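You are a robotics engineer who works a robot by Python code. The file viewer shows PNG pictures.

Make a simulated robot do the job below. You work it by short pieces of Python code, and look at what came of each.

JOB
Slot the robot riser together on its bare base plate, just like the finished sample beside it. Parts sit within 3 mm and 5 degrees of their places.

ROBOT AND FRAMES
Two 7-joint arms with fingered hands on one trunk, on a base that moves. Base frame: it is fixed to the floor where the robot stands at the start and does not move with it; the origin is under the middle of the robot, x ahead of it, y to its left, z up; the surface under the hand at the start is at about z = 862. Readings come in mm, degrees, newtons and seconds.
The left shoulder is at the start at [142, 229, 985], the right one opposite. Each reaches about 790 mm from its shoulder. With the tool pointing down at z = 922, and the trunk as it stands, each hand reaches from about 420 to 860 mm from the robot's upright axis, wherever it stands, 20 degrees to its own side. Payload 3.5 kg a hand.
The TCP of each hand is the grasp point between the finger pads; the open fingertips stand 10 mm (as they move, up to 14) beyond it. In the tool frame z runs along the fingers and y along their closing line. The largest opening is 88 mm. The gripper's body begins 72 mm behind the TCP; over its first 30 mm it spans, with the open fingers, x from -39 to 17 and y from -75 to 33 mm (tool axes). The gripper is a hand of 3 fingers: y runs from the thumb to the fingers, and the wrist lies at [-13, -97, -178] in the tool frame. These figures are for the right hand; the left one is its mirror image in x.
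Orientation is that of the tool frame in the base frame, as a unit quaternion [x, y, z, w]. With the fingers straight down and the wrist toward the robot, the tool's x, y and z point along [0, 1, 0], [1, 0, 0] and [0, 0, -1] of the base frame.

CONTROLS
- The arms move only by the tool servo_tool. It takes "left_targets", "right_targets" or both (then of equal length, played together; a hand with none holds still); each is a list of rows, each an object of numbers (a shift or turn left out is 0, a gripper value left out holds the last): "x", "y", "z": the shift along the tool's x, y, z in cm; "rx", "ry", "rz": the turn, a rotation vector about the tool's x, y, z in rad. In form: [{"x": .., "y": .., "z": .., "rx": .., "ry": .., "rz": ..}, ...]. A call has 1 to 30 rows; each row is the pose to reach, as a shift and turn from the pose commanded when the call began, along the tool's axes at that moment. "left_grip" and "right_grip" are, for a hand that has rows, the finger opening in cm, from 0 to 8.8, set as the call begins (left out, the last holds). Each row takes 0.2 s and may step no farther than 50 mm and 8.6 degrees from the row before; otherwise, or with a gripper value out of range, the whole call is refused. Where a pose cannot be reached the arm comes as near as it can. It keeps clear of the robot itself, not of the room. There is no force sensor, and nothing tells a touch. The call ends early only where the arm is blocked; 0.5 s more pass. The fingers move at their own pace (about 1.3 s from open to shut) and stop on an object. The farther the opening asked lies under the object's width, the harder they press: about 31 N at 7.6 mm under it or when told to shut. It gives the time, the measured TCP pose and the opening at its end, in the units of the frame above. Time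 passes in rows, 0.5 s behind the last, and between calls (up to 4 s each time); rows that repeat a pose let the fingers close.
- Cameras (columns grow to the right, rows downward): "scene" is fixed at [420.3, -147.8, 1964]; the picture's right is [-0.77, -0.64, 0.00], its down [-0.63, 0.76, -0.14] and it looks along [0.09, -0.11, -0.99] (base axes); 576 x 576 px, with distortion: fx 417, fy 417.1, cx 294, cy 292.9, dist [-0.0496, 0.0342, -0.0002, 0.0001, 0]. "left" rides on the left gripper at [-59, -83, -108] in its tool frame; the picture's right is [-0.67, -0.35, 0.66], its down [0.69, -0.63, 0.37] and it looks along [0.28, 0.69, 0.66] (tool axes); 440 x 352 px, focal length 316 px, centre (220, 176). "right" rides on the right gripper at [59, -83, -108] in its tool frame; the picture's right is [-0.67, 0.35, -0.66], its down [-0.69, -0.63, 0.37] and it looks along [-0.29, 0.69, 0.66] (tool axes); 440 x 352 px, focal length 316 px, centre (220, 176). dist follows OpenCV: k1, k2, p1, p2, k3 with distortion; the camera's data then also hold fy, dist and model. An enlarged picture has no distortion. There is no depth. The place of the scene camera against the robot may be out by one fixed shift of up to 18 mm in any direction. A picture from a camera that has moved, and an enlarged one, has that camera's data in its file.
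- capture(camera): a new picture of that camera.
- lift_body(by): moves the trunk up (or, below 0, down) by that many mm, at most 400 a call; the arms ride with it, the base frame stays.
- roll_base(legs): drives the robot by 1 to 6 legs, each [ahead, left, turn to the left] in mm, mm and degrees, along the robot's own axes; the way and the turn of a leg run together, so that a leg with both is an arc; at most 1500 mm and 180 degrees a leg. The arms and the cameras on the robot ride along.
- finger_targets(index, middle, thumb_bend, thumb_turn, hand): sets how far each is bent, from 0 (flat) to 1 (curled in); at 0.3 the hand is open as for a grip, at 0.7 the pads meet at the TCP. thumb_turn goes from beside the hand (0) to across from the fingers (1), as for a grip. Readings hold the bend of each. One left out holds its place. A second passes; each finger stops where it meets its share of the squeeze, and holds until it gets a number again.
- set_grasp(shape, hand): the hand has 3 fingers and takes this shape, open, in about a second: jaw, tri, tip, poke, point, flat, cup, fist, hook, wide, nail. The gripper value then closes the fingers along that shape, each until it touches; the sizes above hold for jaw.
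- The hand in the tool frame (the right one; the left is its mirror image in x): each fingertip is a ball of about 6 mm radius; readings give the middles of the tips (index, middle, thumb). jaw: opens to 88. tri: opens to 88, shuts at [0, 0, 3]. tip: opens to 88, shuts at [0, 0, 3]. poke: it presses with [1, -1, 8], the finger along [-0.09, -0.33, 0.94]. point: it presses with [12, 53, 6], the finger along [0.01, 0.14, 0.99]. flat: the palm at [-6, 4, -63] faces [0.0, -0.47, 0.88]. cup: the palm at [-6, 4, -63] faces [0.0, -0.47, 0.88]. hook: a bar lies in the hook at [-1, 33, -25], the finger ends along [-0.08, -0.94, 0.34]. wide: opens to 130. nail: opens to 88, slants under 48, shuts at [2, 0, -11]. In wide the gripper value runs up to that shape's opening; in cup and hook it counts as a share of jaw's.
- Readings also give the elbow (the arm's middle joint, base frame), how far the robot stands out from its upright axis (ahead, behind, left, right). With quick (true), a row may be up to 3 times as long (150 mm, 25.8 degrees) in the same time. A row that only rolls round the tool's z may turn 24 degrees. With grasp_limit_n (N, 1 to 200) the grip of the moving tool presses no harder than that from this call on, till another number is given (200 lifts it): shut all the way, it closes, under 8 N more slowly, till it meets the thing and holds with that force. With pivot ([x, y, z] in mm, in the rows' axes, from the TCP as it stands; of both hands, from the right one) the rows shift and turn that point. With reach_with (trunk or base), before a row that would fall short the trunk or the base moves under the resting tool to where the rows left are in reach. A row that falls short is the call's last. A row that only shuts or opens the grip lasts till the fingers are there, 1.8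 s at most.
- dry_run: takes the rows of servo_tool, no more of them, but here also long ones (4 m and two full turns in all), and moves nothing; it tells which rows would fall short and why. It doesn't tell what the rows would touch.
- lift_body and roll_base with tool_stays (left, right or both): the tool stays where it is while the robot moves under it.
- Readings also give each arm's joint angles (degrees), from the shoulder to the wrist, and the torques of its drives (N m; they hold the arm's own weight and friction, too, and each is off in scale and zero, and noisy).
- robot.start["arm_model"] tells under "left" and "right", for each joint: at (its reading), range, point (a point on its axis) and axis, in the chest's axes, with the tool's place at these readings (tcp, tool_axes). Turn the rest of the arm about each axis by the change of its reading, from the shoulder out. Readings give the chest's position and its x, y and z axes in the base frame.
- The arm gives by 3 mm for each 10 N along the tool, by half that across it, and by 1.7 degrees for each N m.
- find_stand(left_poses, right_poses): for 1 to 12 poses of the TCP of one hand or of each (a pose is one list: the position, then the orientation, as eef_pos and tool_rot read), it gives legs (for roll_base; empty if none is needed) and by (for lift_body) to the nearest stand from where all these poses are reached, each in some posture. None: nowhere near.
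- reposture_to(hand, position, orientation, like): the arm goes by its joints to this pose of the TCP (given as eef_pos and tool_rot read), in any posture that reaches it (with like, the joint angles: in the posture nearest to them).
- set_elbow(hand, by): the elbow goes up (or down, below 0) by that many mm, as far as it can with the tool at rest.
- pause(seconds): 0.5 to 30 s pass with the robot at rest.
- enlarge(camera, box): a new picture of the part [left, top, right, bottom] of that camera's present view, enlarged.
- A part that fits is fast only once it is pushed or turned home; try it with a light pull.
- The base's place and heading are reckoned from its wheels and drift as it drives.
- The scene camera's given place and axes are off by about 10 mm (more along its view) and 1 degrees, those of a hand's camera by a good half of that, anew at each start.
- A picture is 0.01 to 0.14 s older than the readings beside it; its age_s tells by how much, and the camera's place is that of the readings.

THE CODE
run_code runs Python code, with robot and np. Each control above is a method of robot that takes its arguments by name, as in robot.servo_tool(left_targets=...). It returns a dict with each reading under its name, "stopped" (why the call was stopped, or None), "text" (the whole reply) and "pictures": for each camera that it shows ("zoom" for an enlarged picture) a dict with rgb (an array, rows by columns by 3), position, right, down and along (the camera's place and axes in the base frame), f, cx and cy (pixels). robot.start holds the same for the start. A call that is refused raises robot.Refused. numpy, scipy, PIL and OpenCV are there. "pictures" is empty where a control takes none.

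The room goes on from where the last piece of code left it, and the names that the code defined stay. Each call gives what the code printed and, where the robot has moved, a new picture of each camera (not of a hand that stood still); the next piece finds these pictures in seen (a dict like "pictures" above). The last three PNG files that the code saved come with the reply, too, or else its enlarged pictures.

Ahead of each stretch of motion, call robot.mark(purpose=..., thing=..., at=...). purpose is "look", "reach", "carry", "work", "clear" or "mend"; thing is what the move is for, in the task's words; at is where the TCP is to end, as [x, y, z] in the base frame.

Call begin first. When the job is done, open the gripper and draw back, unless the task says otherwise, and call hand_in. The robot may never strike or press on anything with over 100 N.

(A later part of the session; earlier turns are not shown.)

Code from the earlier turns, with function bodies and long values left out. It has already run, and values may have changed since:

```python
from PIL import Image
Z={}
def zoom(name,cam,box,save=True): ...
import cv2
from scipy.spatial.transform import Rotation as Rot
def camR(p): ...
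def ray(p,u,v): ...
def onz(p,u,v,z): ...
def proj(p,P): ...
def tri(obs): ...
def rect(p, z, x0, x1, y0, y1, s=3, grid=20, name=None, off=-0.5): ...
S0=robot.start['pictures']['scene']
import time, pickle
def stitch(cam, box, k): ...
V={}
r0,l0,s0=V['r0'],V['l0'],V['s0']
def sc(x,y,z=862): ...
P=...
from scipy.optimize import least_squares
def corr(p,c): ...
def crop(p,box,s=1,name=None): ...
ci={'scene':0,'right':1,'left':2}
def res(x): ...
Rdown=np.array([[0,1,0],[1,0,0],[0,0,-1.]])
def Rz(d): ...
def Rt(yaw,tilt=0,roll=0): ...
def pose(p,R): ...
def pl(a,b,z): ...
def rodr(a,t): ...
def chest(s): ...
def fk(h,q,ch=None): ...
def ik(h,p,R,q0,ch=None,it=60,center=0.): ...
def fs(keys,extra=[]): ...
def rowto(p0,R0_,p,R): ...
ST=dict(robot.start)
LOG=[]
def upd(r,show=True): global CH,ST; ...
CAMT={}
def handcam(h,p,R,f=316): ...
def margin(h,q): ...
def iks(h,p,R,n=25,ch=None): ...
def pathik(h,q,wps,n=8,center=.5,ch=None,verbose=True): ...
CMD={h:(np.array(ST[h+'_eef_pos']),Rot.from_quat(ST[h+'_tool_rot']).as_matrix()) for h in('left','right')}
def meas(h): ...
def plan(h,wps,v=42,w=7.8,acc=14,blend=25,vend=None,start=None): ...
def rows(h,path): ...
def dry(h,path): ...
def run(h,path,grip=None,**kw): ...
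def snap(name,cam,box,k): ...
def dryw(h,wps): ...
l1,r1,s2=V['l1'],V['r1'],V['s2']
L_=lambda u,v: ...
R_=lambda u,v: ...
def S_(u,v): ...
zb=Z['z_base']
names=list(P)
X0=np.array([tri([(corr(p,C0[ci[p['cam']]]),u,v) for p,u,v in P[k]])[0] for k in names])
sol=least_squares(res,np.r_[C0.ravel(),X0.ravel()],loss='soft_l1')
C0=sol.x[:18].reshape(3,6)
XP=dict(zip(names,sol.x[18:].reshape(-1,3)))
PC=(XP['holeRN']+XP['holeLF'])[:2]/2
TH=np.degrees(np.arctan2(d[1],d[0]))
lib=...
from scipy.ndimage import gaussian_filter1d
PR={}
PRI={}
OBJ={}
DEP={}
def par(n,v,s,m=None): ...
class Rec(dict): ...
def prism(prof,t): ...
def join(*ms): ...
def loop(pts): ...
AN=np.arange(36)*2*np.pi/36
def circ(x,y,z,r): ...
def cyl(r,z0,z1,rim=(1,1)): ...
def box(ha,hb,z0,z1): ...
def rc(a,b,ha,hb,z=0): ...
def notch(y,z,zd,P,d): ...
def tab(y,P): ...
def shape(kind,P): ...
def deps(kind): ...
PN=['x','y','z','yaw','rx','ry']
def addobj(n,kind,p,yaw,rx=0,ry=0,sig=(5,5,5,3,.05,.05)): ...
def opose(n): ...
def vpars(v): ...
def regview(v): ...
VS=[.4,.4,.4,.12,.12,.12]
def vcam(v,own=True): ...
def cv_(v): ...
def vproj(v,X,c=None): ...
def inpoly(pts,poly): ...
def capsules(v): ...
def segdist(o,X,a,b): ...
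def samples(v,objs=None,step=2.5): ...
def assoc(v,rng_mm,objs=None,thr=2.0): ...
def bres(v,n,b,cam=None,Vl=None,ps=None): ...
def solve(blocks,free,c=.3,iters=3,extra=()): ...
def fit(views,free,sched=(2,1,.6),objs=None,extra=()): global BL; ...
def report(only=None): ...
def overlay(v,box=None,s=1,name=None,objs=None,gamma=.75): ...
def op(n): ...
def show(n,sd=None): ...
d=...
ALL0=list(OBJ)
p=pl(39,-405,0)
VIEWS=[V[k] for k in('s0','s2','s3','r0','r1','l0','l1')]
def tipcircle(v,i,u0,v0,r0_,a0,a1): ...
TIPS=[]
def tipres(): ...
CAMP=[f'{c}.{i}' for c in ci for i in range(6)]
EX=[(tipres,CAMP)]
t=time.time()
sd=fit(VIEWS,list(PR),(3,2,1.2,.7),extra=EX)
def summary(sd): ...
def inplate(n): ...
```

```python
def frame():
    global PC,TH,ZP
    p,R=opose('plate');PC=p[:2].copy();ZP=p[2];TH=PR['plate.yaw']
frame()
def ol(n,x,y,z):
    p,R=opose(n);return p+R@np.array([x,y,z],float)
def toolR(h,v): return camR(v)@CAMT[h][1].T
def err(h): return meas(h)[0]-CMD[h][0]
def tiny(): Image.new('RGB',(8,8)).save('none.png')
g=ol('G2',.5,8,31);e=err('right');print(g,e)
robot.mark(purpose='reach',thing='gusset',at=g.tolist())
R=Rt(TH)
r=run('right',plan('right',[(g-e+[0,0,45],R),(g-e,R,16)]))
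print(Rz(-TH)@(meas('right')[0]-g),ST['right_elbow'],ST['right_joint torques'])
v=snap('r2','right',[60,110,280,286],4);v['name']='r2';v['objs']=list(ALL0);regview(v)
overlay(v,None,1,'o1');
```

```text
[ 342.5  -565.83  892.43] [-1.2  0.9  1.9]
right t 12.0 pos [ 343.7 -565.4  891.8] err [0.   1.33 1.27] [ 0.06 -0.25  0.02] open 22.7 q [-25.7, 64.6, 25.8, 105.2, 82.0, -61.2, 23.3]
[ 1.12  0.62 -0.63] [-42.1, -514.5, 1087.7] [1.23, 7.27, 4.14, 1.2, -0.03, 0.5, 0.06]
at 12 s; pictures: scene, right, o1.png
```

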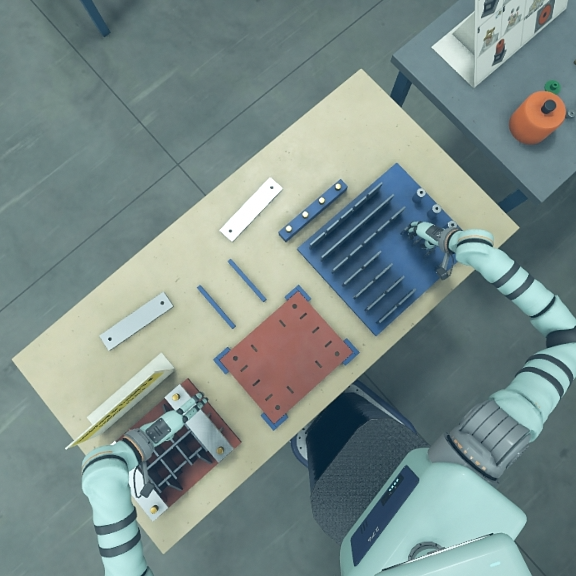

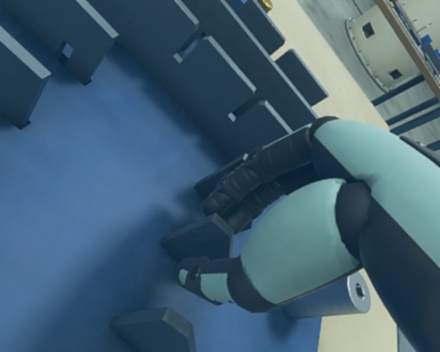

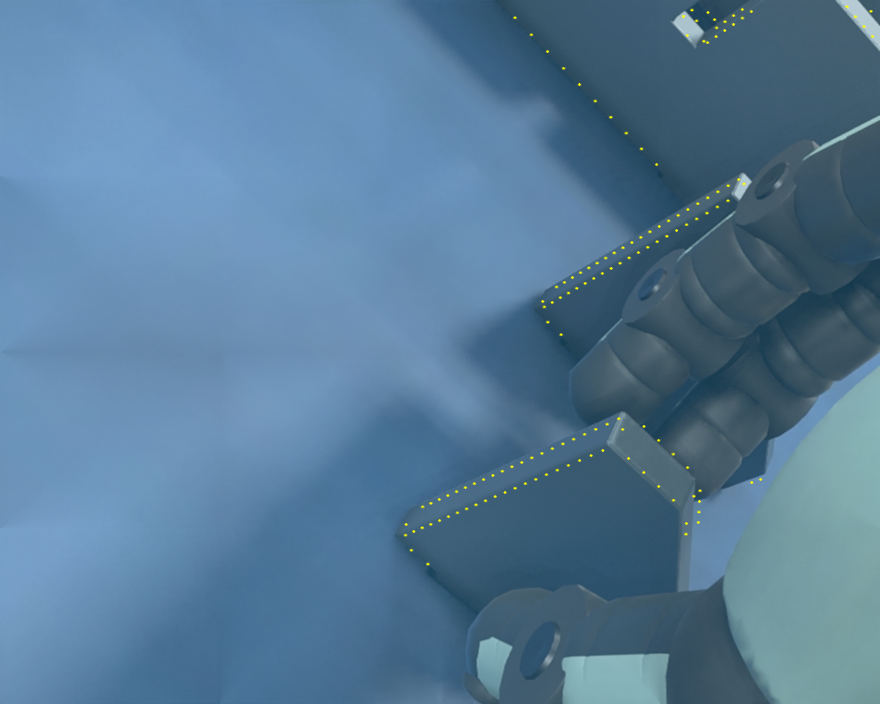

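```python
def look(name,cam,box,k,objs):
    v=snap(name,cam,box,k);v['name']=name;v['objs']=list(objs);regview(v);return v
v2=look('r2b','right',[0,0,330,176],4,ALL0);v3=look('r2c','right',[90,264,418,352],4,ALL0)
VIEWS+=[V['r2'],v2,v3]
for k,x in dict(t=5,sw=6,psw=6,psl=23,pitch=50,hb=105,ha=85,H=50,Lh=130,pa=110,pb=140,ga=72.5).items(): par(k,x,.03)
sd=fit(VIEWS,list(PR),(2,1.2,.7),extra=EX);summary(sd);show('plate',sd);print(tipres()*.8);frame()
def tool(v):
    h=v['cam'];c=np.array([PR[f"{v['key']}.{i}"] for i in range(6)]);D=Rot.from_rotvec(np.radians(c[3:])).as_matrix()
    return np.array(v['st'][h+'_eef_pos'])+c[:3],D@toolR(h,v)
def intool(n,v):
    p,R=opose(n);pt,Rt_=tool(v);return Rt_.T@(p-pt),Rt_.T@R
p,R=intool('G2',V['r2']);print(p,Rot.from_matrix(Rdown@R).as_euler('ZXY',degrees=True));tiny()
```

```text
scene [ -4.41  14.11 -16.39  -0.19  -0.14   0.35] [0.96 1.05 0.61 0.05 0.05 0.07]
right [ 3.31 -3.65 -4.54 -0.51 -0.62  0.35] [0.44 0.41 0.75 0.09 0.08 0.08]
left [-0.41 -5.1   7.09  0.57 -0.15 -0.6 ] [0.55 0.51 0.56 0.11 0.1  0.09]
right@0 [-0.41  0.42 -0.1   0.07  0.06 -0.02] [0.27 0.26 0.26 0.07 0.07 0.07]
left@0 [-0.31  0.11  0.34 -0.04  0.02  0.01] [0.36 0.38 0.34 0.09 0.09 0.08]
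left@7.7 [ 0.29 -0.1  -0.62 -0.02 -0.02  0.04] [0.38 0.36 0.33 0.09 0.09 0.09]
right@10.2 [ 0.31  0.06 -0.34 -0.04  0.03 -0.04] [0.26 0.24 0.25 0.07 0.07 0.07]
right@12.0 [-0.1  -0.41  0.28 -0.01 -0.04  0.04] [0.26 0.24 0.24 0.07 0.07 0.07]
{'Lh': (129.98, 0.03), 'H': (50.0, 0.03), 'pitch': (50.02, 0.02), 'hb': (105.0, 0.03), 'ha': (85.01, 0.03), 'sw': (5.99, 0.02), 'ch': (1.87, 0.07), 'chz': (3.18, 0.22), 'sdm': (25.78, 0.22), 'sdo': (24.33, 0.11), 'sdcb': (26.05, 0.27), 'sdct': (24.51, 0.43), 't': (4.9, 0.02), 'tw': (22.0, 2.0), 'td': (9.0, 2.0), 'tc': (1.0, 1.0), 'Ch': (65.88, 0.05), 'g1': (19.0, 0.01), 'g2': (25.85, 0.18), 'gH': (45.11, 0.33), 'gf': (11.8, 0.12), 'ge': (10.05, 0.41), 'pa': (110.01, 0.03), 'pb': (140.0, 0.03), 'pt': (9.72, 0.15), 'psw': (5.99, 0.03), 'psl': (23.0, 0.03), 'ga': (72.5, 0.03), 'phr': (6.43, 0.05), 'ra': (160.05, 0.07), 'rb': (190.17, 0.1), 'rt': (11.48, 0.15), 'ba': (14.97, 0.05), 'bb': (115.03, 0.1), 'bt': (29.82, 0.26), 'por': (11.9, 0.04), 'poH': (50.0, 0.29), 'pohr': (4.4, 0.08), 'pgr': (5.5, 1.0), 'pgl': (9.0, 2.0), 'pir': (7.59, 0.07), 'piH': (19.03, 1.95), 'psr': (4.0, 1.0), 'psl2': (20.0, 5.0), 'sa': (24.72, 0.05), 'sb': (104.77, 0.08), 'st': (8.52, 0.19), 'shr': (4.94, 0.08)}
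plate [ 422.87 -105.56  859.43   -9.34    0.01    0.02] [0.37 0.38 0.53 0.07 0.03 0.04]
[-0.33  0.12  0.85 -0.75  0.46  1.29  0.04 -1.04 -0.06 -1.01 -0.1  -1.7 ]
[-8.33 -1.49 30.87] [-0.02 -0.13  0.06]
at 12 s; pictures: none.png
```

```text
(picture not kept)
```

```python
p,R=CMD['right'];p=p+R@[0,-.9,0]
r=run('right',[(p,R)]*4,grip=0)
print(ST['right_fingertips'],ST['right_bend'],ST['right_joint torques'])
v=look('r3','right',[110,176,260,296],4,ALL0)
overlay(v,None,1.3,'o1');
```

```text
right t 13.9 pos [ 342.6 -564.8  891.7] err [-0.21  1.78  1.17] [-0.03 -0.32  0.02] open 0.0 q [-25.9, 64.5, 26.0, 105.4, 81.9, -61.1, 23.2]
[[4.9, 5.3, 2.3], [-8.6, 6.0, 4.3], [1.0, -4.8, 1.6]] [0.7, 0.7, 0.72, 1.0] [0.58, 7.2, 4.23, 1.27, 0.11, 0.29, 0.05]
at 14 s; pictures: scene, right, o1.png
```

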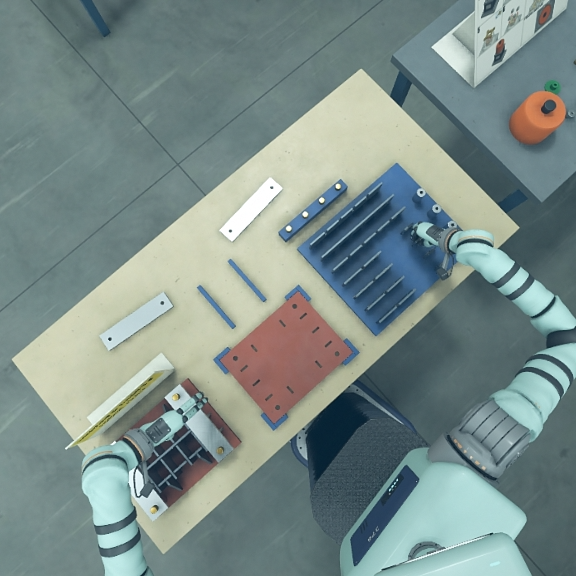

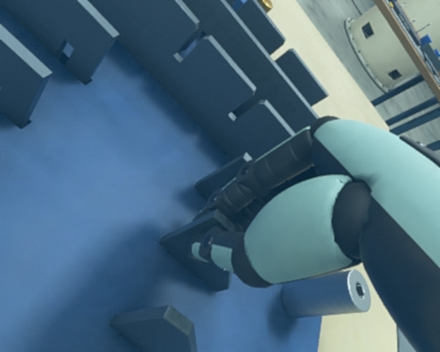

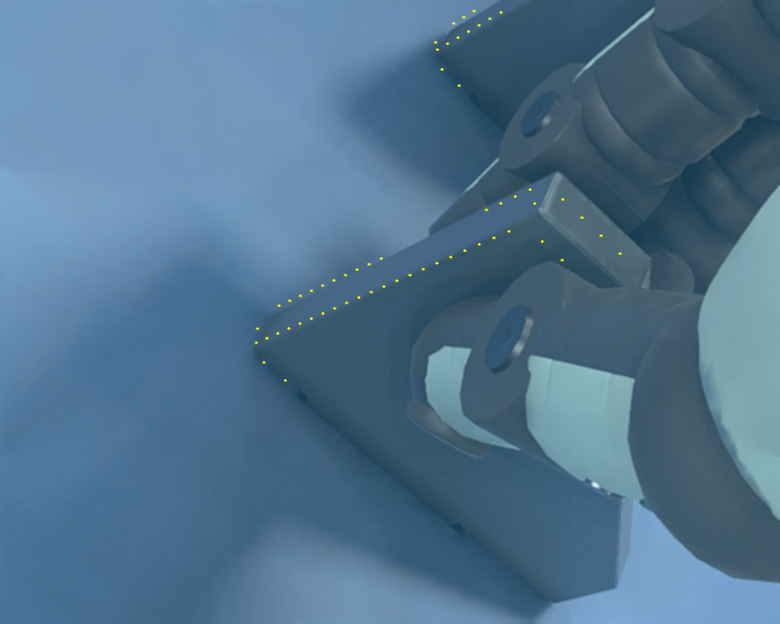

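```python
robot.mark(purpose='carry',thing='gusset',at=pl(61.5,-50,ZP+31).tolist())
p,R=CMD['right']
r=run('right',plan('right',[(p+[0,0,14],R,9),(p+[0,0,62],R,25)]))
print(ST['right_fingertips'],ST['right_joint torques'])
REST=[n for n in ALL0 if n!='G2']
v=look('r4','right',[130,190,250,320],4,REST)
def capmask(v,s=1):
    H,W=v['rgb'].shape[:2];t,R=vcam(v);u,w=np.meshgrid(np.arange(0,W,4),np.arange(0,H,4));d=np.c_[(u.ravel()-v['cx'])/v['f'],(w.ravel()-v['cy'])/v['f'],np.ones(u.size)]@R.T
    m=np.zeros(u.size,bool)
    for a,b,r in capsules(v): m|=segdist(t,t+d*1500,a,b)<r
    im=(255*(v['rgb']/255.)**.7).astype(np.uint8);cs,_=cv2.findContours(m.reshape(u.shape).astype(np.uint8),cv2.RETR_LIST,cv2.CHAIN_APPROX_NONE)
    cv2.drawContours(im,[c*4 for c in cs],-1,(255,0,0),1);return cv2.resize(im,None,fx=s,fy=s,interpolation=cv2.INTER_CUBIC)
Image.fromarray(capmask(v,1.6)).save('o1.png')
```

```text
right t 15.4 pos [ 341.5 -563.6  955.2] err [-1.31  2.98  2.67] [ 0.06 -0.25  0.02] open 0.0 q [-31.1, 70.3, 35.6, 109.0, 90.1, -66.6, 27.7]
[[4.9, 5.3, 2.3], [-8.6, 6.0, 4.3], [1.0, -4.8, 1.6]] [1.27, 7.07, 4.36, 0.48, 0.0, 0.53, 0.02]
at 15 s; pictures: scene, right, o1.png
```

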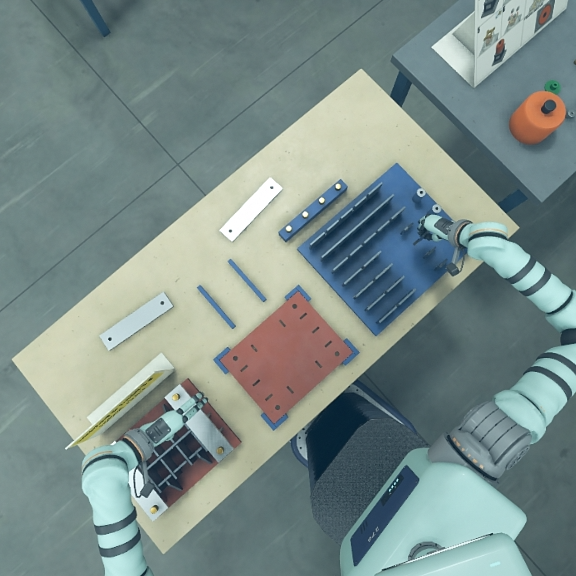

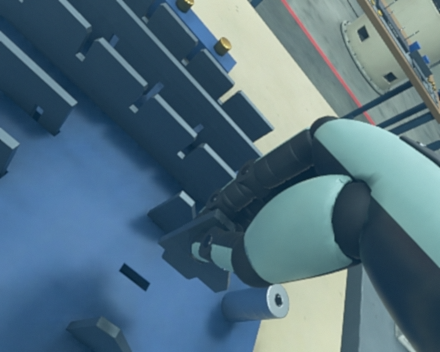

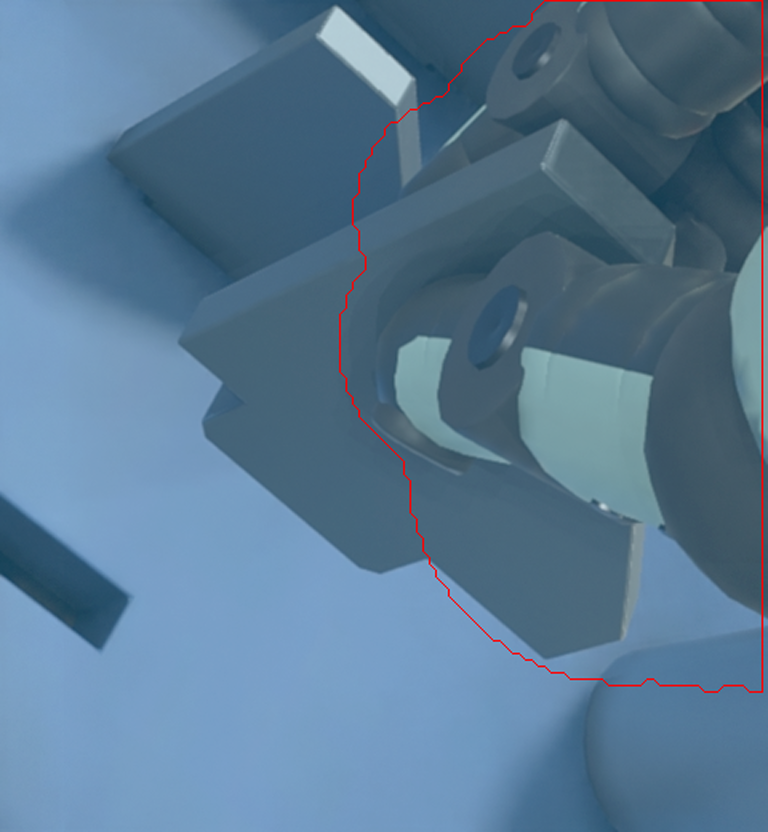

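```python
THUMB=np.array([(187.5,252.5),(189,238),(197,231.5),(206,230.5),(215.6,224.5),(224,229.5),(244,230.5),(249,222),(262,203),(290,184),(345,175),(440,130),(440,352),(380,330),(360,262),(262,290),(249,288),(238,280),(232,274),(221,270.5),(208,264.5),(202,265.5),(186.5,256.5)])
_caps0=capsules
def capsules(v):
    s=v['st'];out=[]
    for h in('left','right'):
        p=np.array(s[h+'_eef_pos']);R=Rot.from_quat(s[h+'_tool_rot']).as_matrix();m=np.array([1 if h=='right' else -1,1,1]);T=lambda x:p+R@(np.array(x)*m)
        f=np.array(s[h+'_fingertips'])*m;own=h==v['cam']
        for i in(0,1):
            t=f[i]+[0,max(0,9.5-f[i][1]),0];k=f[i]*[1,.75,1]+[0,20,-30];out+=[(T(t),T(k),6.5),(T(k),T([f[i][0]*1.2,18,-66]),9)]
        if not(own and s[h+'_opening']<2):
            t=f[2]-[0,max(0,9.5+f[2][1]),0];k=f[2]*[1,.75,1]+[0,-12,-26];out+=[(T(t),T(k),7),(T(k),T([2,-20,-62]),12)]
        out+=[(T([-2,5,-75]),T([-8,-45,-125]),22)]
        if not own:
            pts=fk(h,s[h+'_joint angles'],chest(s))[2]
            out+=[(T([-8,-50,-130]),T([-13,-97,-178]),42),(T([-13,-97,-178]),pts[5],50),(pts[5],pts[3],50),(pts[3],pts[1],60),(T([10,-70,-130]),T([62,-92,-118]),24)]
    return out
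_samples0=samples
def samples(v,objs=None,step=2.5):
    S=_samples0(v,objs,step)
    if v['cam']!='scene' and v['st'][v['cam']+'_opening']<2:
        T=THUMB if v['cam']=='right' else THUMB*[-1,1]+[440,0]
        poly=(T-[220,176])/316*v['f']+[v['cx'],v['cy']]
        for n in list(S):
            ok=~inpoly(S[n]['uv'],poly)
            if ok.any(): S[n]={k:x[ok] for k,x in S[n].items()}
            else: del S[n]
    return S
def setobj(n,kind,p,R,sig=(3,3,3,4,4,4)):
    e=Rot.from_matrix(R).as_euler('ZXY',degrees=True);addobj(n,kind,p,*e,sig=sig)
def held(n,kind,v,hp,sig=(3,3,3,4,4,4)):
    pt,Rt_=tool(v);setobj(n,kind,pt+Rt_@hp[0],Rt_@hp[1],sig)
def hshow(hp): print('in hand',hp[0],'yaw,rx,ry',Rot.from_matrix(Rdown@hp[1]).as_euler('ZXY',degrees=True))
hp=(np.array([-8.5,-1.,31]),Rdown@Rot.from_euler('Y',2.5,degrees=True).as_matrix())
v=V['r4'];held('G2h','gusset',v,hp);v['objs']=REST+['G2h']
par('g1',19.5,1.5);par('g2',25.5,1.5);par('gH',45,.1);par('gf',12,.1);par('ge',10,.2);par('tc',1.5,1);par('t',4.95,.03)
glen=lambda:(PR['g1']+PR['g2']-45)/.05
sd=fit([v],op('G2h')+['g1','g2','tw','td','tc'],(2,1.2,.7,.4),objs=['G2h'],extra=[(glen,['g1','g2'])]);summary(sd);show('G2h',sd);report();hp=intool('G2h',v);hshow(hp)
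overlay(v,None,1.6,'o1');
```

```text
{'tw': (21.66, 0.61), 'td': (8.12, 0.34), 'tc': (1.54, 0.79), 'g1': (19.27, 0.46), 'g2': (25.73, 0.46)}
G2h [ 338.68 -571.96  924.84  -10.95   -1.76    3.5 ] [0.73 0.83 1.52 0.44 0.47 0.72]
r4 G2h:45/77:0.05
in hand [-8.75 -1.47 30.35] yaw,rx,ry [-1.73 -1.85  3.55]
at 15 s; pictures: o1.png
```

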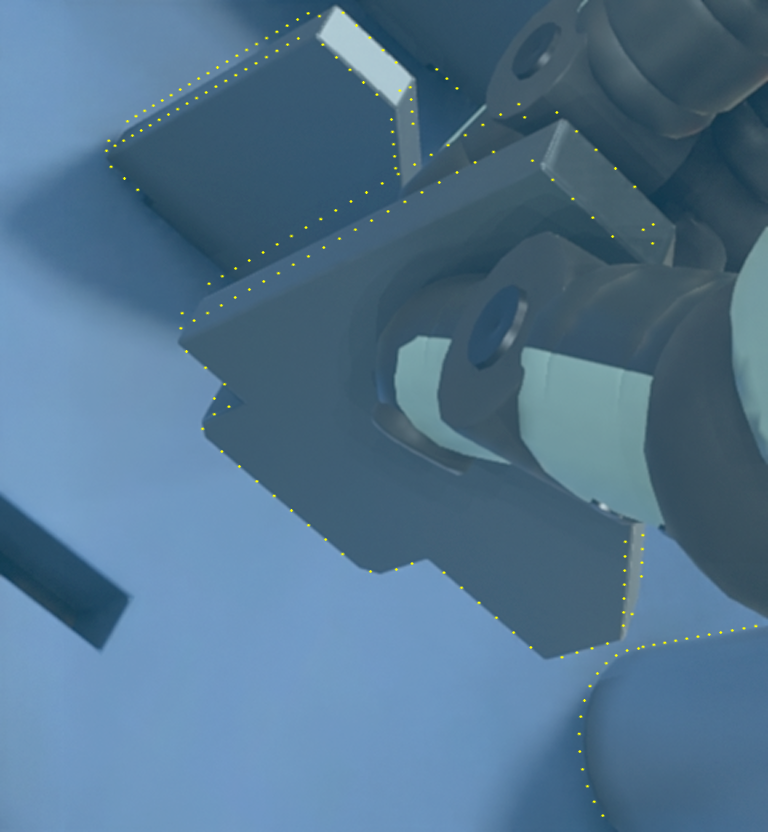

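```python
THR=.55
def fit(views,free,sched=(2,1,.6),objs=None,extra=()):
    for rg in sched:
        blocks=[(v,n,b) for v in views for n,b in assoc(v,rg,objs,THR).items()]
        for v,n,b in blocks: b['sig']=np.sqrt((.8*b['z']/v['f'])**2+.08**2)/np.sqrt(np.clip(b['w'],.02,1)*np.clip(b['g']/4,.1,1))
        sd=solve(blocks,free,c=max(.2,rg*.5),extra=extra)
    global BL;BL=blocks;return sd
hp=(np.array([-8.5,-1.,31]),Rdown@Rot.from_euler('Y',2.5,degrees=True).as_matrix());held('G2h','gusset',v,hp)
par('tw',22,.3)
sd=fit([v],op('G2h')+['g1','g2','tw','td','tc'],(1.5,1.,.7,.4,.3),objs=['G2h'],extra=[(glen,['g1','g2'])]);summary(sd);show('G2h',sd);report();hp=intool('G2h',v);hshow(hp)
overlay(v,[60,40,460,440],2,'o1',['G2h']);
```

```text
{'tw': (21.99, 0.27), 'td': (8.07, 0.33), 'tc': (1.43, 0.67), 'g1': (19.01, 0.3), 'g2': (25.98, 0.31)}
G2h [ 339.06 -572.72  923.85   -9.47    0.87    3.74] [0.33 0.45 0.57 0.37 0.21 0.31]
r4 G2h:76/76:0.04
in hand [-9.45 -0.97 31.33] yaw,rx,ry [-0.25  0.78  3.79]
at 15 s; pictures: o1.png
```

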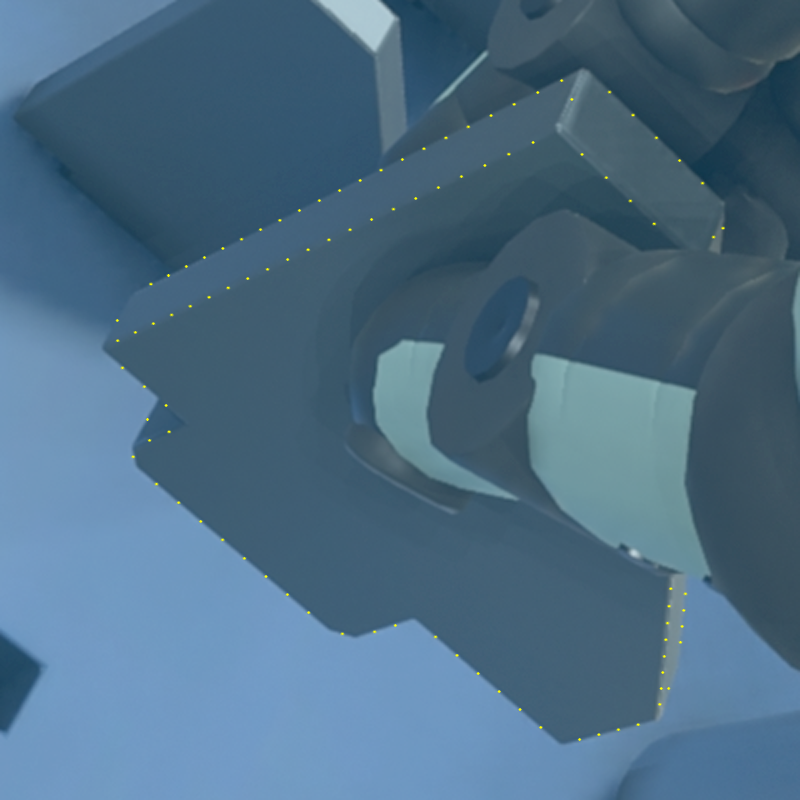

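```python
for k,x in dict(g1=19,g2=26,td=8,tw=22,tc=1.5).items(): par(k,x,.03 if k!='td' else .2)
def tgt(a,b,z,dyaw):
    p,R=opose('plate');return p+R@[a,b,z],R@Rz(dyaw)
def toolfor(T,hp):
    R=T[1]@hp[1].T;return T[0]-R@hp[0],R
T=tgt(72.5,-50,0,90);pt,Rp=toolfor(T,hp);print(pt)
p,R=CMD['right'];e=np.array([-1.5,1,2.5])
path=plan('right',[(p+[10,25,22],Rt(TH+6)),(pt+[-10,-30,85],Rp@Rz(8)),(pt-e+[0,0,16],Rp,25)])
if dry('right',path):
    r=run('right',path);print(ST['right_elbow'])
```

```text
[ 476.37 -166.19  890.59]
dry 16 every row is in reach
right t 19.6 pos [ 479.2 -169.5  907.7] err [ 1.33 -2.31  3.61] [ 0.07  0.06 -0.41] open 0.0 q [40.8, 49.0, -30.9, 97.4, 111.4, -83.5, -20.7]
[229.5, -432.1, 1038.9]
at 20 s; pictures: scene, right
```

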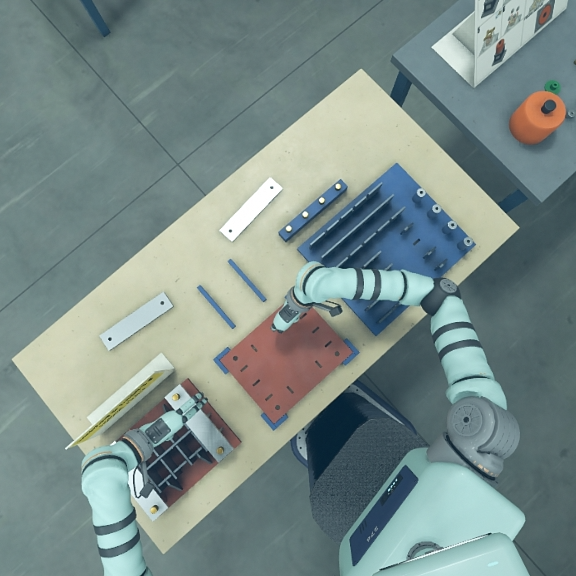

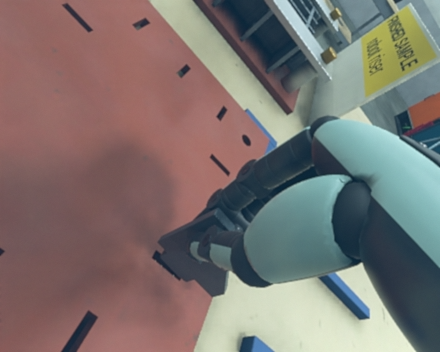

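```python
def lookat(name,cam,pts,k,objs,mg=8):
    c=robot.capture(camera=cam)['pictures'][cam];c=corr(c,np.array([PR[f'{cam}.{i}'] for i in range(6)]));uv=proj(c,pts);W,H=(576,576) if cam=='scene' else (440,352)
    lo=np.clip(uv.min(0)-mg,0,[W,H]);hi=np.clip(uv.max(0)+mg,0,[W,H]);return look(name,cam,[lo[0],lo[1],hi[0],hi[1]],k,objs)
def verts(n):
    p,R=opose(n);return shape(OBJ[n],PR)[0]@R.T+p
def kp(v): return [f"{v['key']}.{i}" for i in range(6)]
REST=[n for n in ALL0 if n!='G2']
va=look('r5','right',[0,0,300,352],4,REST+['H1']);held('H1','gusset',va,hp,sig=(1,1,1,1,1,1))
vb=look('r5b','right',[145,200,240,300],4,REST+['H1'])
vc=look('l2','left',[224,50,440,310],4,REST+['H1'])
vd=lookat('l2b','left',verts('H1'),6,REST+['H1'])
vs=[va,vb,vc,vd]
sd=fit(vs,kp(va)+kp(vc),(2,1,.5),objs=['plate']);sd=fit(vs,op('H1')+kp(va)+kp(vc),(1.5,1,.5,.3),objs=['plate','H1']);summary(sd);report();print(inplate('H1'));show('H1',sd);hshow(intool('H1',va))
overlay(vb,None,1.5,'o1');overlay(vd,None,1.8,'o2');
```

```text
right@19.6 [-1.57  0.89  0.05  0.14  0.07 -0.02] [0.11 0.1  0.18 0.05 0.04 0.03]
left@19.6 [-0.82 -0.59  0.68 -0.1   0.07 -0.09] [0.19 0.11 0.21 0.03 0.04 0.02]
{}
r5 plate:197/199:0.04 H1:52/76:0.10
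r5b plate:10/12:0.01 H1:45/76:0.08
l2 plate:460/465:0.05 H1:44/77:0.39
l2b plate:55/55:0.05 H1:47/77:0.32
[ 73.94 -53.07  17.04  89.26   0.54   0.75]
H1 [ 487.22 -169.94  876.44   79.91    0.56    0.74] [0.16 0.14 0.19 0.34 0.24 0.25]
in hand [-9.3  -1.86 31.37] yaw,rx,ry [-0.83  1.19  4.59]
at 20 s; pictures: o1.png, o2.png
```

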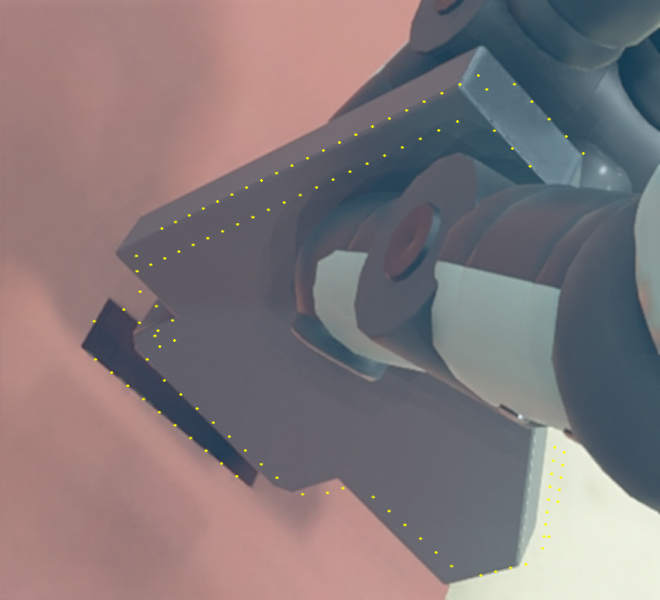

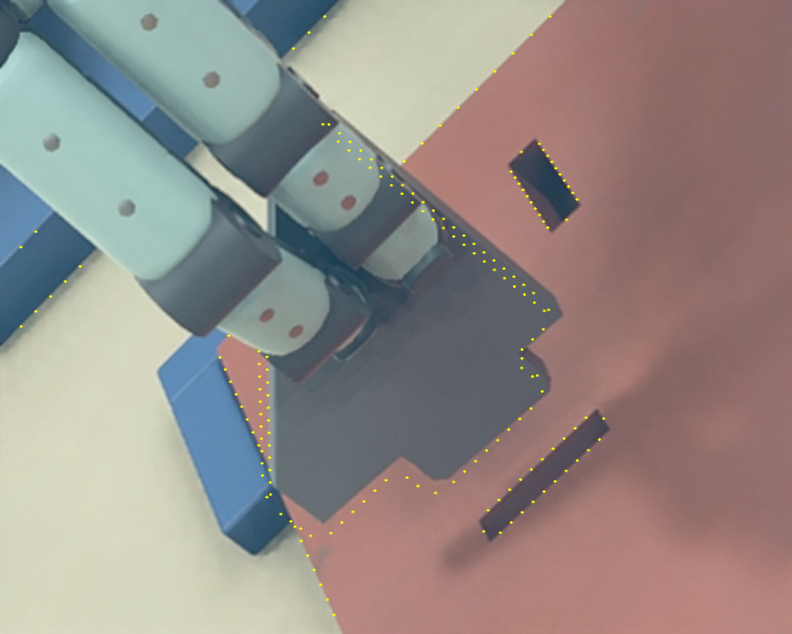

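```python
held('H1','gusset',va,hp,sig=(1,1,1,1,1,1))
sd=fit(vs,op('H1')+kp(va)+kp(vc),(1.2,.8,.5,.3),objs=['plate','H1']);report();print(inplate('H1'));hshow(intool('H1',va))
VIEWS+=vs
FREE=[k for k in PR if not k.startswith(('G2h','right@15','right@13'))]
sd=fit(VIEWS,FREE,(.8,.5),extra=EX);summary(sd);show('plate',sd);print(tipres()*.8);frame();print(inplate('H1'));show('H1',sd);hshow(intool('H1',va))
Image.fromarray(np.hstack([overlay(vb,[0,0,440,352],1.3),overlay(vd,None,1.3)])).save('o1.png')
```

```text
r5 plate:197/199:0.05 H1:49/76:0.06
r5b plate:10/12:0.01 H1:50/76:0.07
l2 plate:463/466:0.05 H1:41/76:0.35
l2b plate:56/56:0.04 H1:48/76:0.20
[ 73.78 -53.26  17.28  89.41   0.4    0.75]
in hand [-9.18 -2.04 31.1 ] yaw,rx,ry [-0.67  1.07  4.59]
scene [ -4.6   14.21 -16.07  -0.17  -0.17   0.37] [0.91 0.99 0.47 0.05 0.05 0.05]
right [ 2.97 -4.07 -4.03 -0.49 -0.56  0.4 ] [0.36 0.34 0.43 0.08 0.07 0.07]
left [-0.58 -4.95  7.4   0.63 -0.16 -0.58] [0.47 0.43 0.4  0.08 0.08 0.08]
right@0 [-0.39  0.34 -0.13  0.05  0.08 -0.  ] [0.23 0.24 0.23 0.07 0.07 0.06]
left@0 [-0.08 -0.03  0.14 -0.05  0.01  0.03] [0.34 0.36 0.33 0.08 0.08 0.07]
left@7.7 [ 0.86  0.33 -0.94  0.01 -0.05  0.07] [0.28 0.27 0.27 0.07 0.07 0.07]
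right@10.2 [ 0.28 -0.   -0.36 -0.04  0.05 -0.02] [0.25 0.24 0.23 0.07 0.07 0.06]
right@12.0 [-0.05 -0.48  0.3  -0.02 -0.03  0.04] [0.25 0.23 0.22 0.07 0.07 0.06]
right@19.6 [-0.63  0.32  0.05  0.06  0.04 -0.01] [0.3  0.34 0.26 0.08 0.07 0.07]
left@19.6 [-0.34 -0.21  0.54 -0.03  0.02 -0.04] [0.28 0.27 0.28 0.07 0.08 0.07]
{'Lh': (129.99, 0.03), 'H': (50.0, 0.03), 'pitch': (50.02, 0.02), 'hb': (105.0, 0.03), 'ha': (85.01, 0.03), 'sw': (5.99, 0.02), 'ch': (1.87, 0.07), 'chz': (3.15, 0.23), 'sdm': (25.78, 0.22), 'sdo': (24.33, 0.11), 'sdcb': (26.06, 0.27), 'sdct': (24.49, 0.46), 't': (4.89, 0.02), 'tw': (22.0, 0.03), 'td': (8.02, 0.16), 'tc': (1.5, 0.03), 'Ch': (65.88, 0.05), 'g1': (19.0, 0.03), 'g2': (26.0, 0.03), 'gH': (45.02, 0.09), 'gf': (11.97, 0.08), 'ge': (9.93, 0.14), 'pa': (110.0, 0.03), 'pb': (140.0, 0.03), 'pt': (9.71, 0.11), 'psw': (5.97, 0.02), 'psl': (22.99, 0.03), 'ga': (72.5, 0.03), 'phr': (6.42, 0.04), 'ra': (160.05, 0.07), 'rb': (190.15, 0.1), 'rt': (11.43, 0.12), 'ba': (14.98, 0.05), 'bb': (115.01, 0.09), 'bt': (29.78, 0.25), 'por': (11.92, 0.04), 'poH': (50.08, 0.22), 'pohr': (4.38, 0.06), 'pgr': (5.5, 1.0), 'pgl': (9.0, 2.0), 'pir': (7.59, 0.07), 'piH': (19.04, 1.94), 'psr': (4.0, 1.0), 'psl2': (20.0, 5.0), 'sa': (24.73, 0.05), 'sb': (104.77, 0.09), 'st': (8.51, 0.2), 'shr': (4.95, 0.08)}
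plate [ 423.73 -105.51  859.09   -9.36    0.01    0.  ] [0.25 0.24 0.39 0.05 0.03 0.04]
[-0.16  0.57  1.05 -0.27  0.63  1.81  0.25 -0.51  0.13 -0.99  0.08 -1.65]
[ 73.61 -53.41  17.34  89.36   0.49   0.92]
H1 [ 487.68 -170.18  876.42   80.      0.49    0.92] [0.27 0.28 0.41 0.33 0.2  0.26]
in hand [-8.75 -1.58 31.42] yaw,rx,ry [-0.75  1.18  4.69]
at 20 s; pictures: o1.png
```

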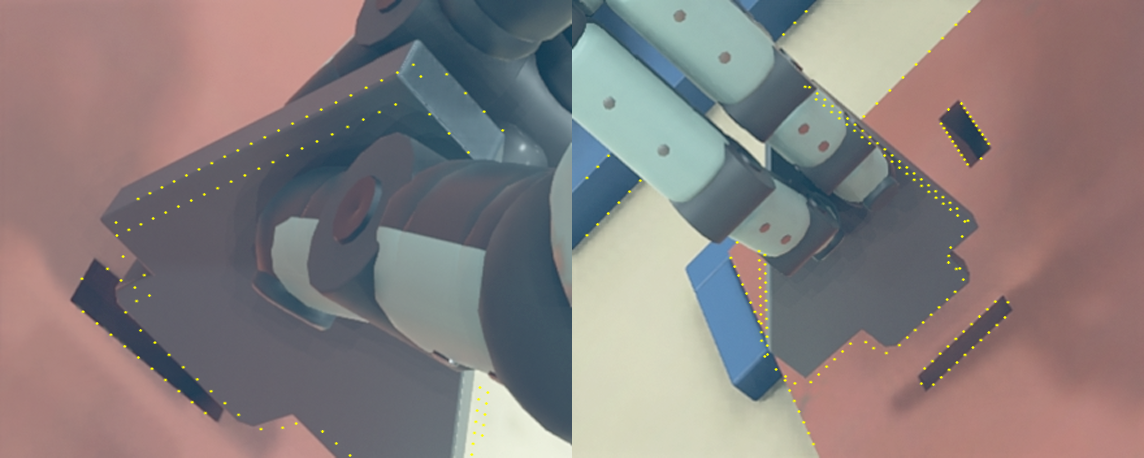

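```python
def camtool(v):
    h=v['cam'];R=camR(v)@CAMT[h][1].T;return v['position']-R@CAMT[h][0],R
for k,v in V.items():
    if v['cam']!='scene': print(k,camtool(v)[0],camtool(v)[0]-v['st'][v['cam']+'_eef_pos'])
r=robot.capture(camera='right');print({k:x for k,x in r.items() if k!='pictures'});print(CMD['right'][0]);tiny()
```

```text
r0 [ 300.2 -417.6 1082. ] [0. 0. 0.]
l0 [ 490.6  -45.1 1177.5] [ 0. -0.  0.]
l1 [ 509.19  121.23 1048.74] [-1.41 -0.47  0.74]
r1 [ 299.62 -578.82 1002.87] [0.82 0.28 0.97]
r2 [ 343.56 -565.06  892.81] [-0.14  0.34  1.01]
r2b [ 343.56 -565.06  892.81] [-0.14  0.34  1.01]
r2c [ 343.56 -565.06  892.81] [-0.14  0.34  1.01]
r3 [ 342.65 -565.89  893.69] [ 0.05 -1.09  1.99]
r4 [ 341.79 -565.    955.82] [ 0.29 -1.4   0.62]
r5 [ 479.52 -168.58  907.81] [0.32 0.92 0.11]
r5b [ 479.52 -168.58  907.81] [0.32 0.92 0.11]
l2 [ 510.4   122.66 1046.7 ] [-1.2   0.56 -0.8 ]
l2b [ 510.4   122.66 1046.7 ] [-1.2   0.56 -0.8 ]
{'stopped': None, 'text': 'taken', 'taken': ''}
[ 477.87 -167.19  904.09]
at 20 s; pictures: none.png
```

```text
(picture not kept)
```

```python
def fixst(v):
    if v['cam']!='scene':
        p,R=camtool(v);v['st']=dict(v['st']);v['st'][v['cam']+'_eef_pos']=p.tolist();v['st'][v['cam']+'_tool_rot']=Rot.from_matrix(R).as_quat().tolist()
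TI=[]
for (v,X,m),i in zip(TIPS,[0,1,0,1,0,1]):
    p,R=camtool(v);TI.append((v,p+R@np.array(v['st'][v['cam']+'_fingertips'][i]),m))
TIPS=TI
for v in V.values(): fixst(v)
def look(name,cam,box,k,objs):
    v=snap(name,cam,box,k);v['name']=name;v['objs']=list(objs);fixst(v);regview(v);return v
v=V['r4'];hp=(np.array([-9,-.5,31]),hp[1]);held('G2h','gusset',v,hp)
fit([v],op('G2h'),(1.5,1.,.7,.4,.3),objs=['G2h']);report();hp=intool('G2h',v);hshow(hp)
held('H1','gusset',va,hp,sig=(1,1,1,1,1,1))
sd=fit(vs,op('H1')+kp(va)+kp(vc),(1.2,.8,.5,.3),objs=['plate','H1']);report();print(inplate('H1'));hshow(intool('H1',va))
sd=fit(VIEWS,FREE,(.8,.5),extra=EX)
def camsum(sd):
    for c in [k[:-2] for k in PR if k.endswith('.0') and k in sd]: print(c,np.array([PR[f'{c}.{i}'] for i in range(6)]))
camsum(sd);show('plate',sd);print(tipres()*.8);frame();print(inplate('H1'));show('H1',sd);hshow(intool('H1',va))
Image.fromarray(np.hstack([overlay(vb,[0,0,440,352],1.3),overlay(vd,None,1.3)])).save('o1.png')
```

```text
r4 G2h:74/74:0.05
in hand [-7.71 -1.02 32.09] yaw,rx,ry [-0.24  0.76  3.74]
r5 plate:196/198:0.04 H1:46/77:0.04
r5b plate:10/12:0.01 H1:41/77:0.06
l2 plate:463/468:0.04 H1:59/77:0.13
l2b plate:58/58:0.03 H1:61/77:0.11
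[ 72.37 -52.46  17.27  88.25  -0.19  -0.05]
in hand [-7.31 -1.56 31.6 ] yaw,rx,ry [-1.82  0.41  3.71]
scene [ -4.79  14.14 -16.21  -0.17  -0.16   0.35]
right [ 3.23 -4.29 -3.95 -0.47 -0.59  0.38]
left [-0.54 -5.03  7.3   0.61 -0.18 -0.59]
right@0 [-0.43  0.33 -0.15  0.04  0.08 -0.01]
left@0 [-0.05  0.02  0.13 -0.05  0.    0.03]
left@7.7 [ 0.86  0.35 -0.92  0.02 -0.05  0.06]
right@10.2 [ 0.31  0.01 -0.39 -0.05  0.05 -0.02]
right@12.0 [-0.06 -0.43  0.27 -0.02 -0.03  0.04]
right@19.6 [-0.53  0.1  -0.    0.05  0.05 -0.  ]
left@19.6 [-0.38 -0.2   0.53 -0.03  0.02 -0.04]
plate [ 423.8  -105.46  859.2    -9.33    0.      0.01] [0.25 0.24 0.39 0.05 0.03 0.04]
[-0.35  0.84  0.86  0.01  1.04  0.98  0.67 -1.31  0.16 -0.96  0.11 -1.64]
[ 72.34 -52.59  17.25  87.66  -0.15   0.01]
H1 [ 486.66 -169.08  876.44   78.34   -0.15    0.  ] [0.26 0.3  0.41 0.45 0.15 0.25]
in hand [-7.27 -1.41 31.43] yaw,rx,ry [-2.38  0.41  3.79]
at 20 s; pictures: o1.png
```

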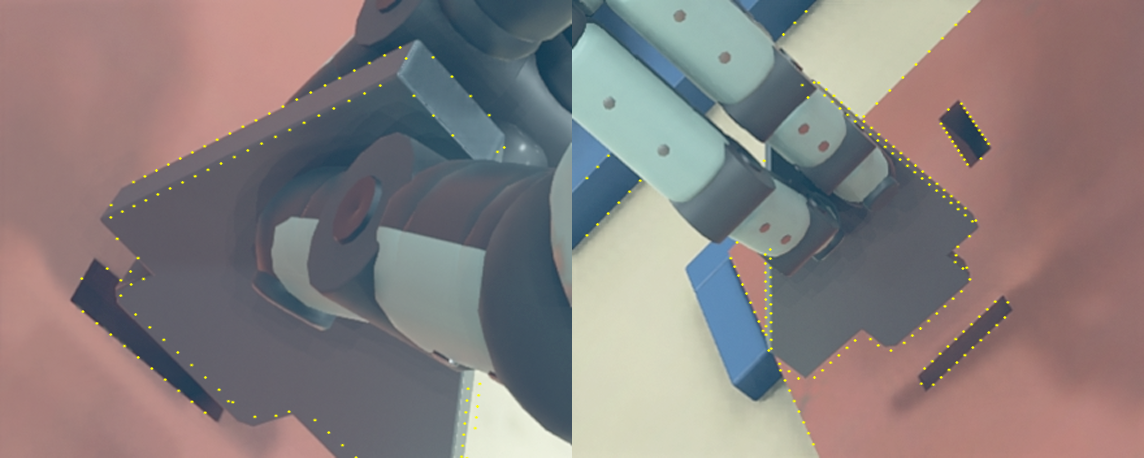

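```python
def score(n):
    a=0;t=0
    for v,m,b in BL:
        if m==n: a+=(np.exp(-(b['r']/np.maximum(.15,b['sig']*.6))**2)*b['w']).sum();t+=b['nall']
    return a/max(t,1)
def multifit(n,kind,views,v0,hps,sched=(2,1.2,.7,.4,.3),sig=(3,3,3,4,4,4)):
    best=None
    for h_ in hps:
        held(n,kind,v0,h_,sig);sd=fit(views,op(n),sched,objs=[n]);s=score(n);print('  score',round(s,2),end=' ');hshow(intool(n,v0))
        if best is None or s>best[0]: best=(s,{k:PR[k] for k in op(n)},sd)
    PR.update(best[1]);return best[2]
def tilted(hp,d,dy=0):
    D=Rot.from_euler('x',d,degrees=True).as_matrix();c=np.array([0,0,3.]);return c+D@(hp[0]-c)+[0,dy,0],D@hp[1]
sd=multifit('H1','gusset',[vb,vd],va,[tilted(hp,d) for d in(0,2,4)]);print(inplate('H1'));show('H1',sd)
Image.fromarray(np.hstack([overlay(vb,[0,0,440,400],1.3)[:457],overlay(vd,None,1.3)[:457]])).save('o1.png')
```

```text
score 0.44 in hand [-6.96 -2.21 31.49] yaw,rx,ry [-5.15  0.56  4.05]
  score 0.45 in hand [-6.96 -2.21 31.49] yaw,rx,ry [-5.14  0.56  4.06]
  score 0.45 in hand [-6.96 -2.21 31.49] yaw,rx,ry [-5.14  0.56  4.07]
[ 72.03 -53.39  17.14  84.92   0.17   0.26]
H1 [ 486.23 -169.81  876.33   75.59    0.18    0.25] [0.1  0.09 0.1  0.32 0.16 0.23]
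at 20 s; pictures: o1.png
```

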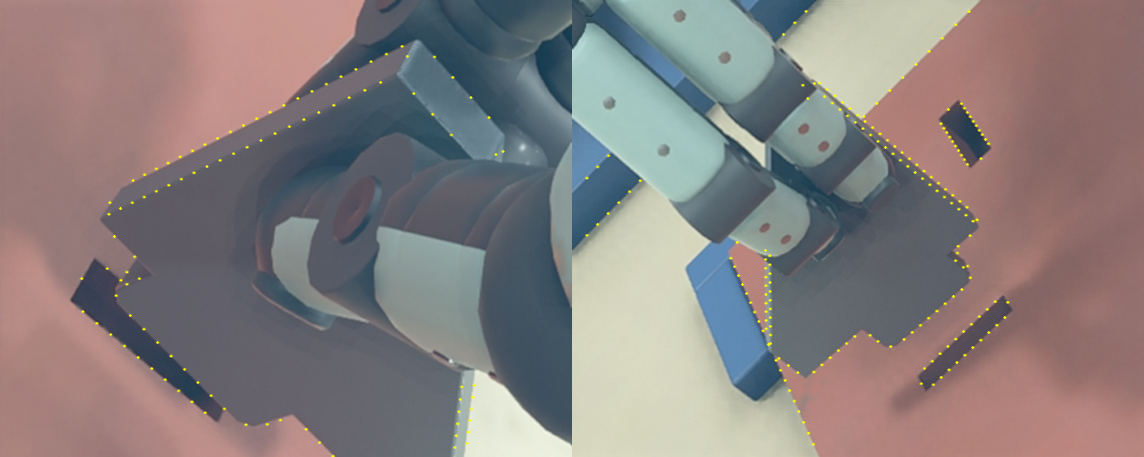

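```python
for vv in([vb],[va],[vd],[vc]):
    sd=multifit('H1','gusset',vv,va,[tilted(hp,d) for d in(0,3)]);print(vv[0]['name'],inplate('H1'),np.array(list(sd.values())))
    if vv[0] is vb: a=overlay(vb,[0,0,440,400],1.3)[:457]
    if vv[0] is vd: b=overlay(vd,None,1.3)[:457]
Image.fromarray(np.hstack([a,b])).save('o1.png')
overlay(va,None,.55,'o2');
```

```text
score 0.56 in hand [-7.36 -1.72 32.33] yaw,rx,ry [-5.12  0.48  4.38]
  score 0.56 in hand [-7.35 -1.73 32.32] yaw,rx,ry [-5.1   0.48  4.4 ]
r5b [ 72.44 -52.85  16.34  84.93   0.09   0.58] [0.33 0.29 0.48 0.34 0.18 0.31]
  score 0.56 in hand [-7.36 -1.72 32.33] yaw,rx,ry [-5.13  0.47  4.38]
  score 0.56 in hand [-7.35 -1.73 32.33] yaw,rx,ry [-5.11  0.48  4.4 ]
r5 [ 72.44 -52.86  16.34  84.94   0.09   0.59] [0.34 0.29 0.48 0.34 0.18 0.31]
  score 0.6 in hand [-7.28 -3.18 31.96] yaw,rx,ry [-4.88  0.43  4.87]
  score 0.6 in hand [-7.36 -3.5  32.13] yaw,rx,ry [-4.78  0.31  5.23]
l2b [ 72.44 -54.64  16.42  85.25  -0.1    1.43] [0.18 1.71 1.07 0.87 0.47 1.56]
  score 0.4 in hand [-7.29 -1.83 31.26] yaw,rx,ry [-1.44  0.68  4.4 ]
  score 0.44 in hand [-7.41 -2.71 31.66] yaw,rx,ry [-3.06  0.13  5.94]
l2 [ 72.48 -53.87  16.94  86.96  -0.4    2.16] [0.27 2.22 1.4  1.76 0.69 2.08]
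at 20 s; pictures: o1.png, o2.png
```

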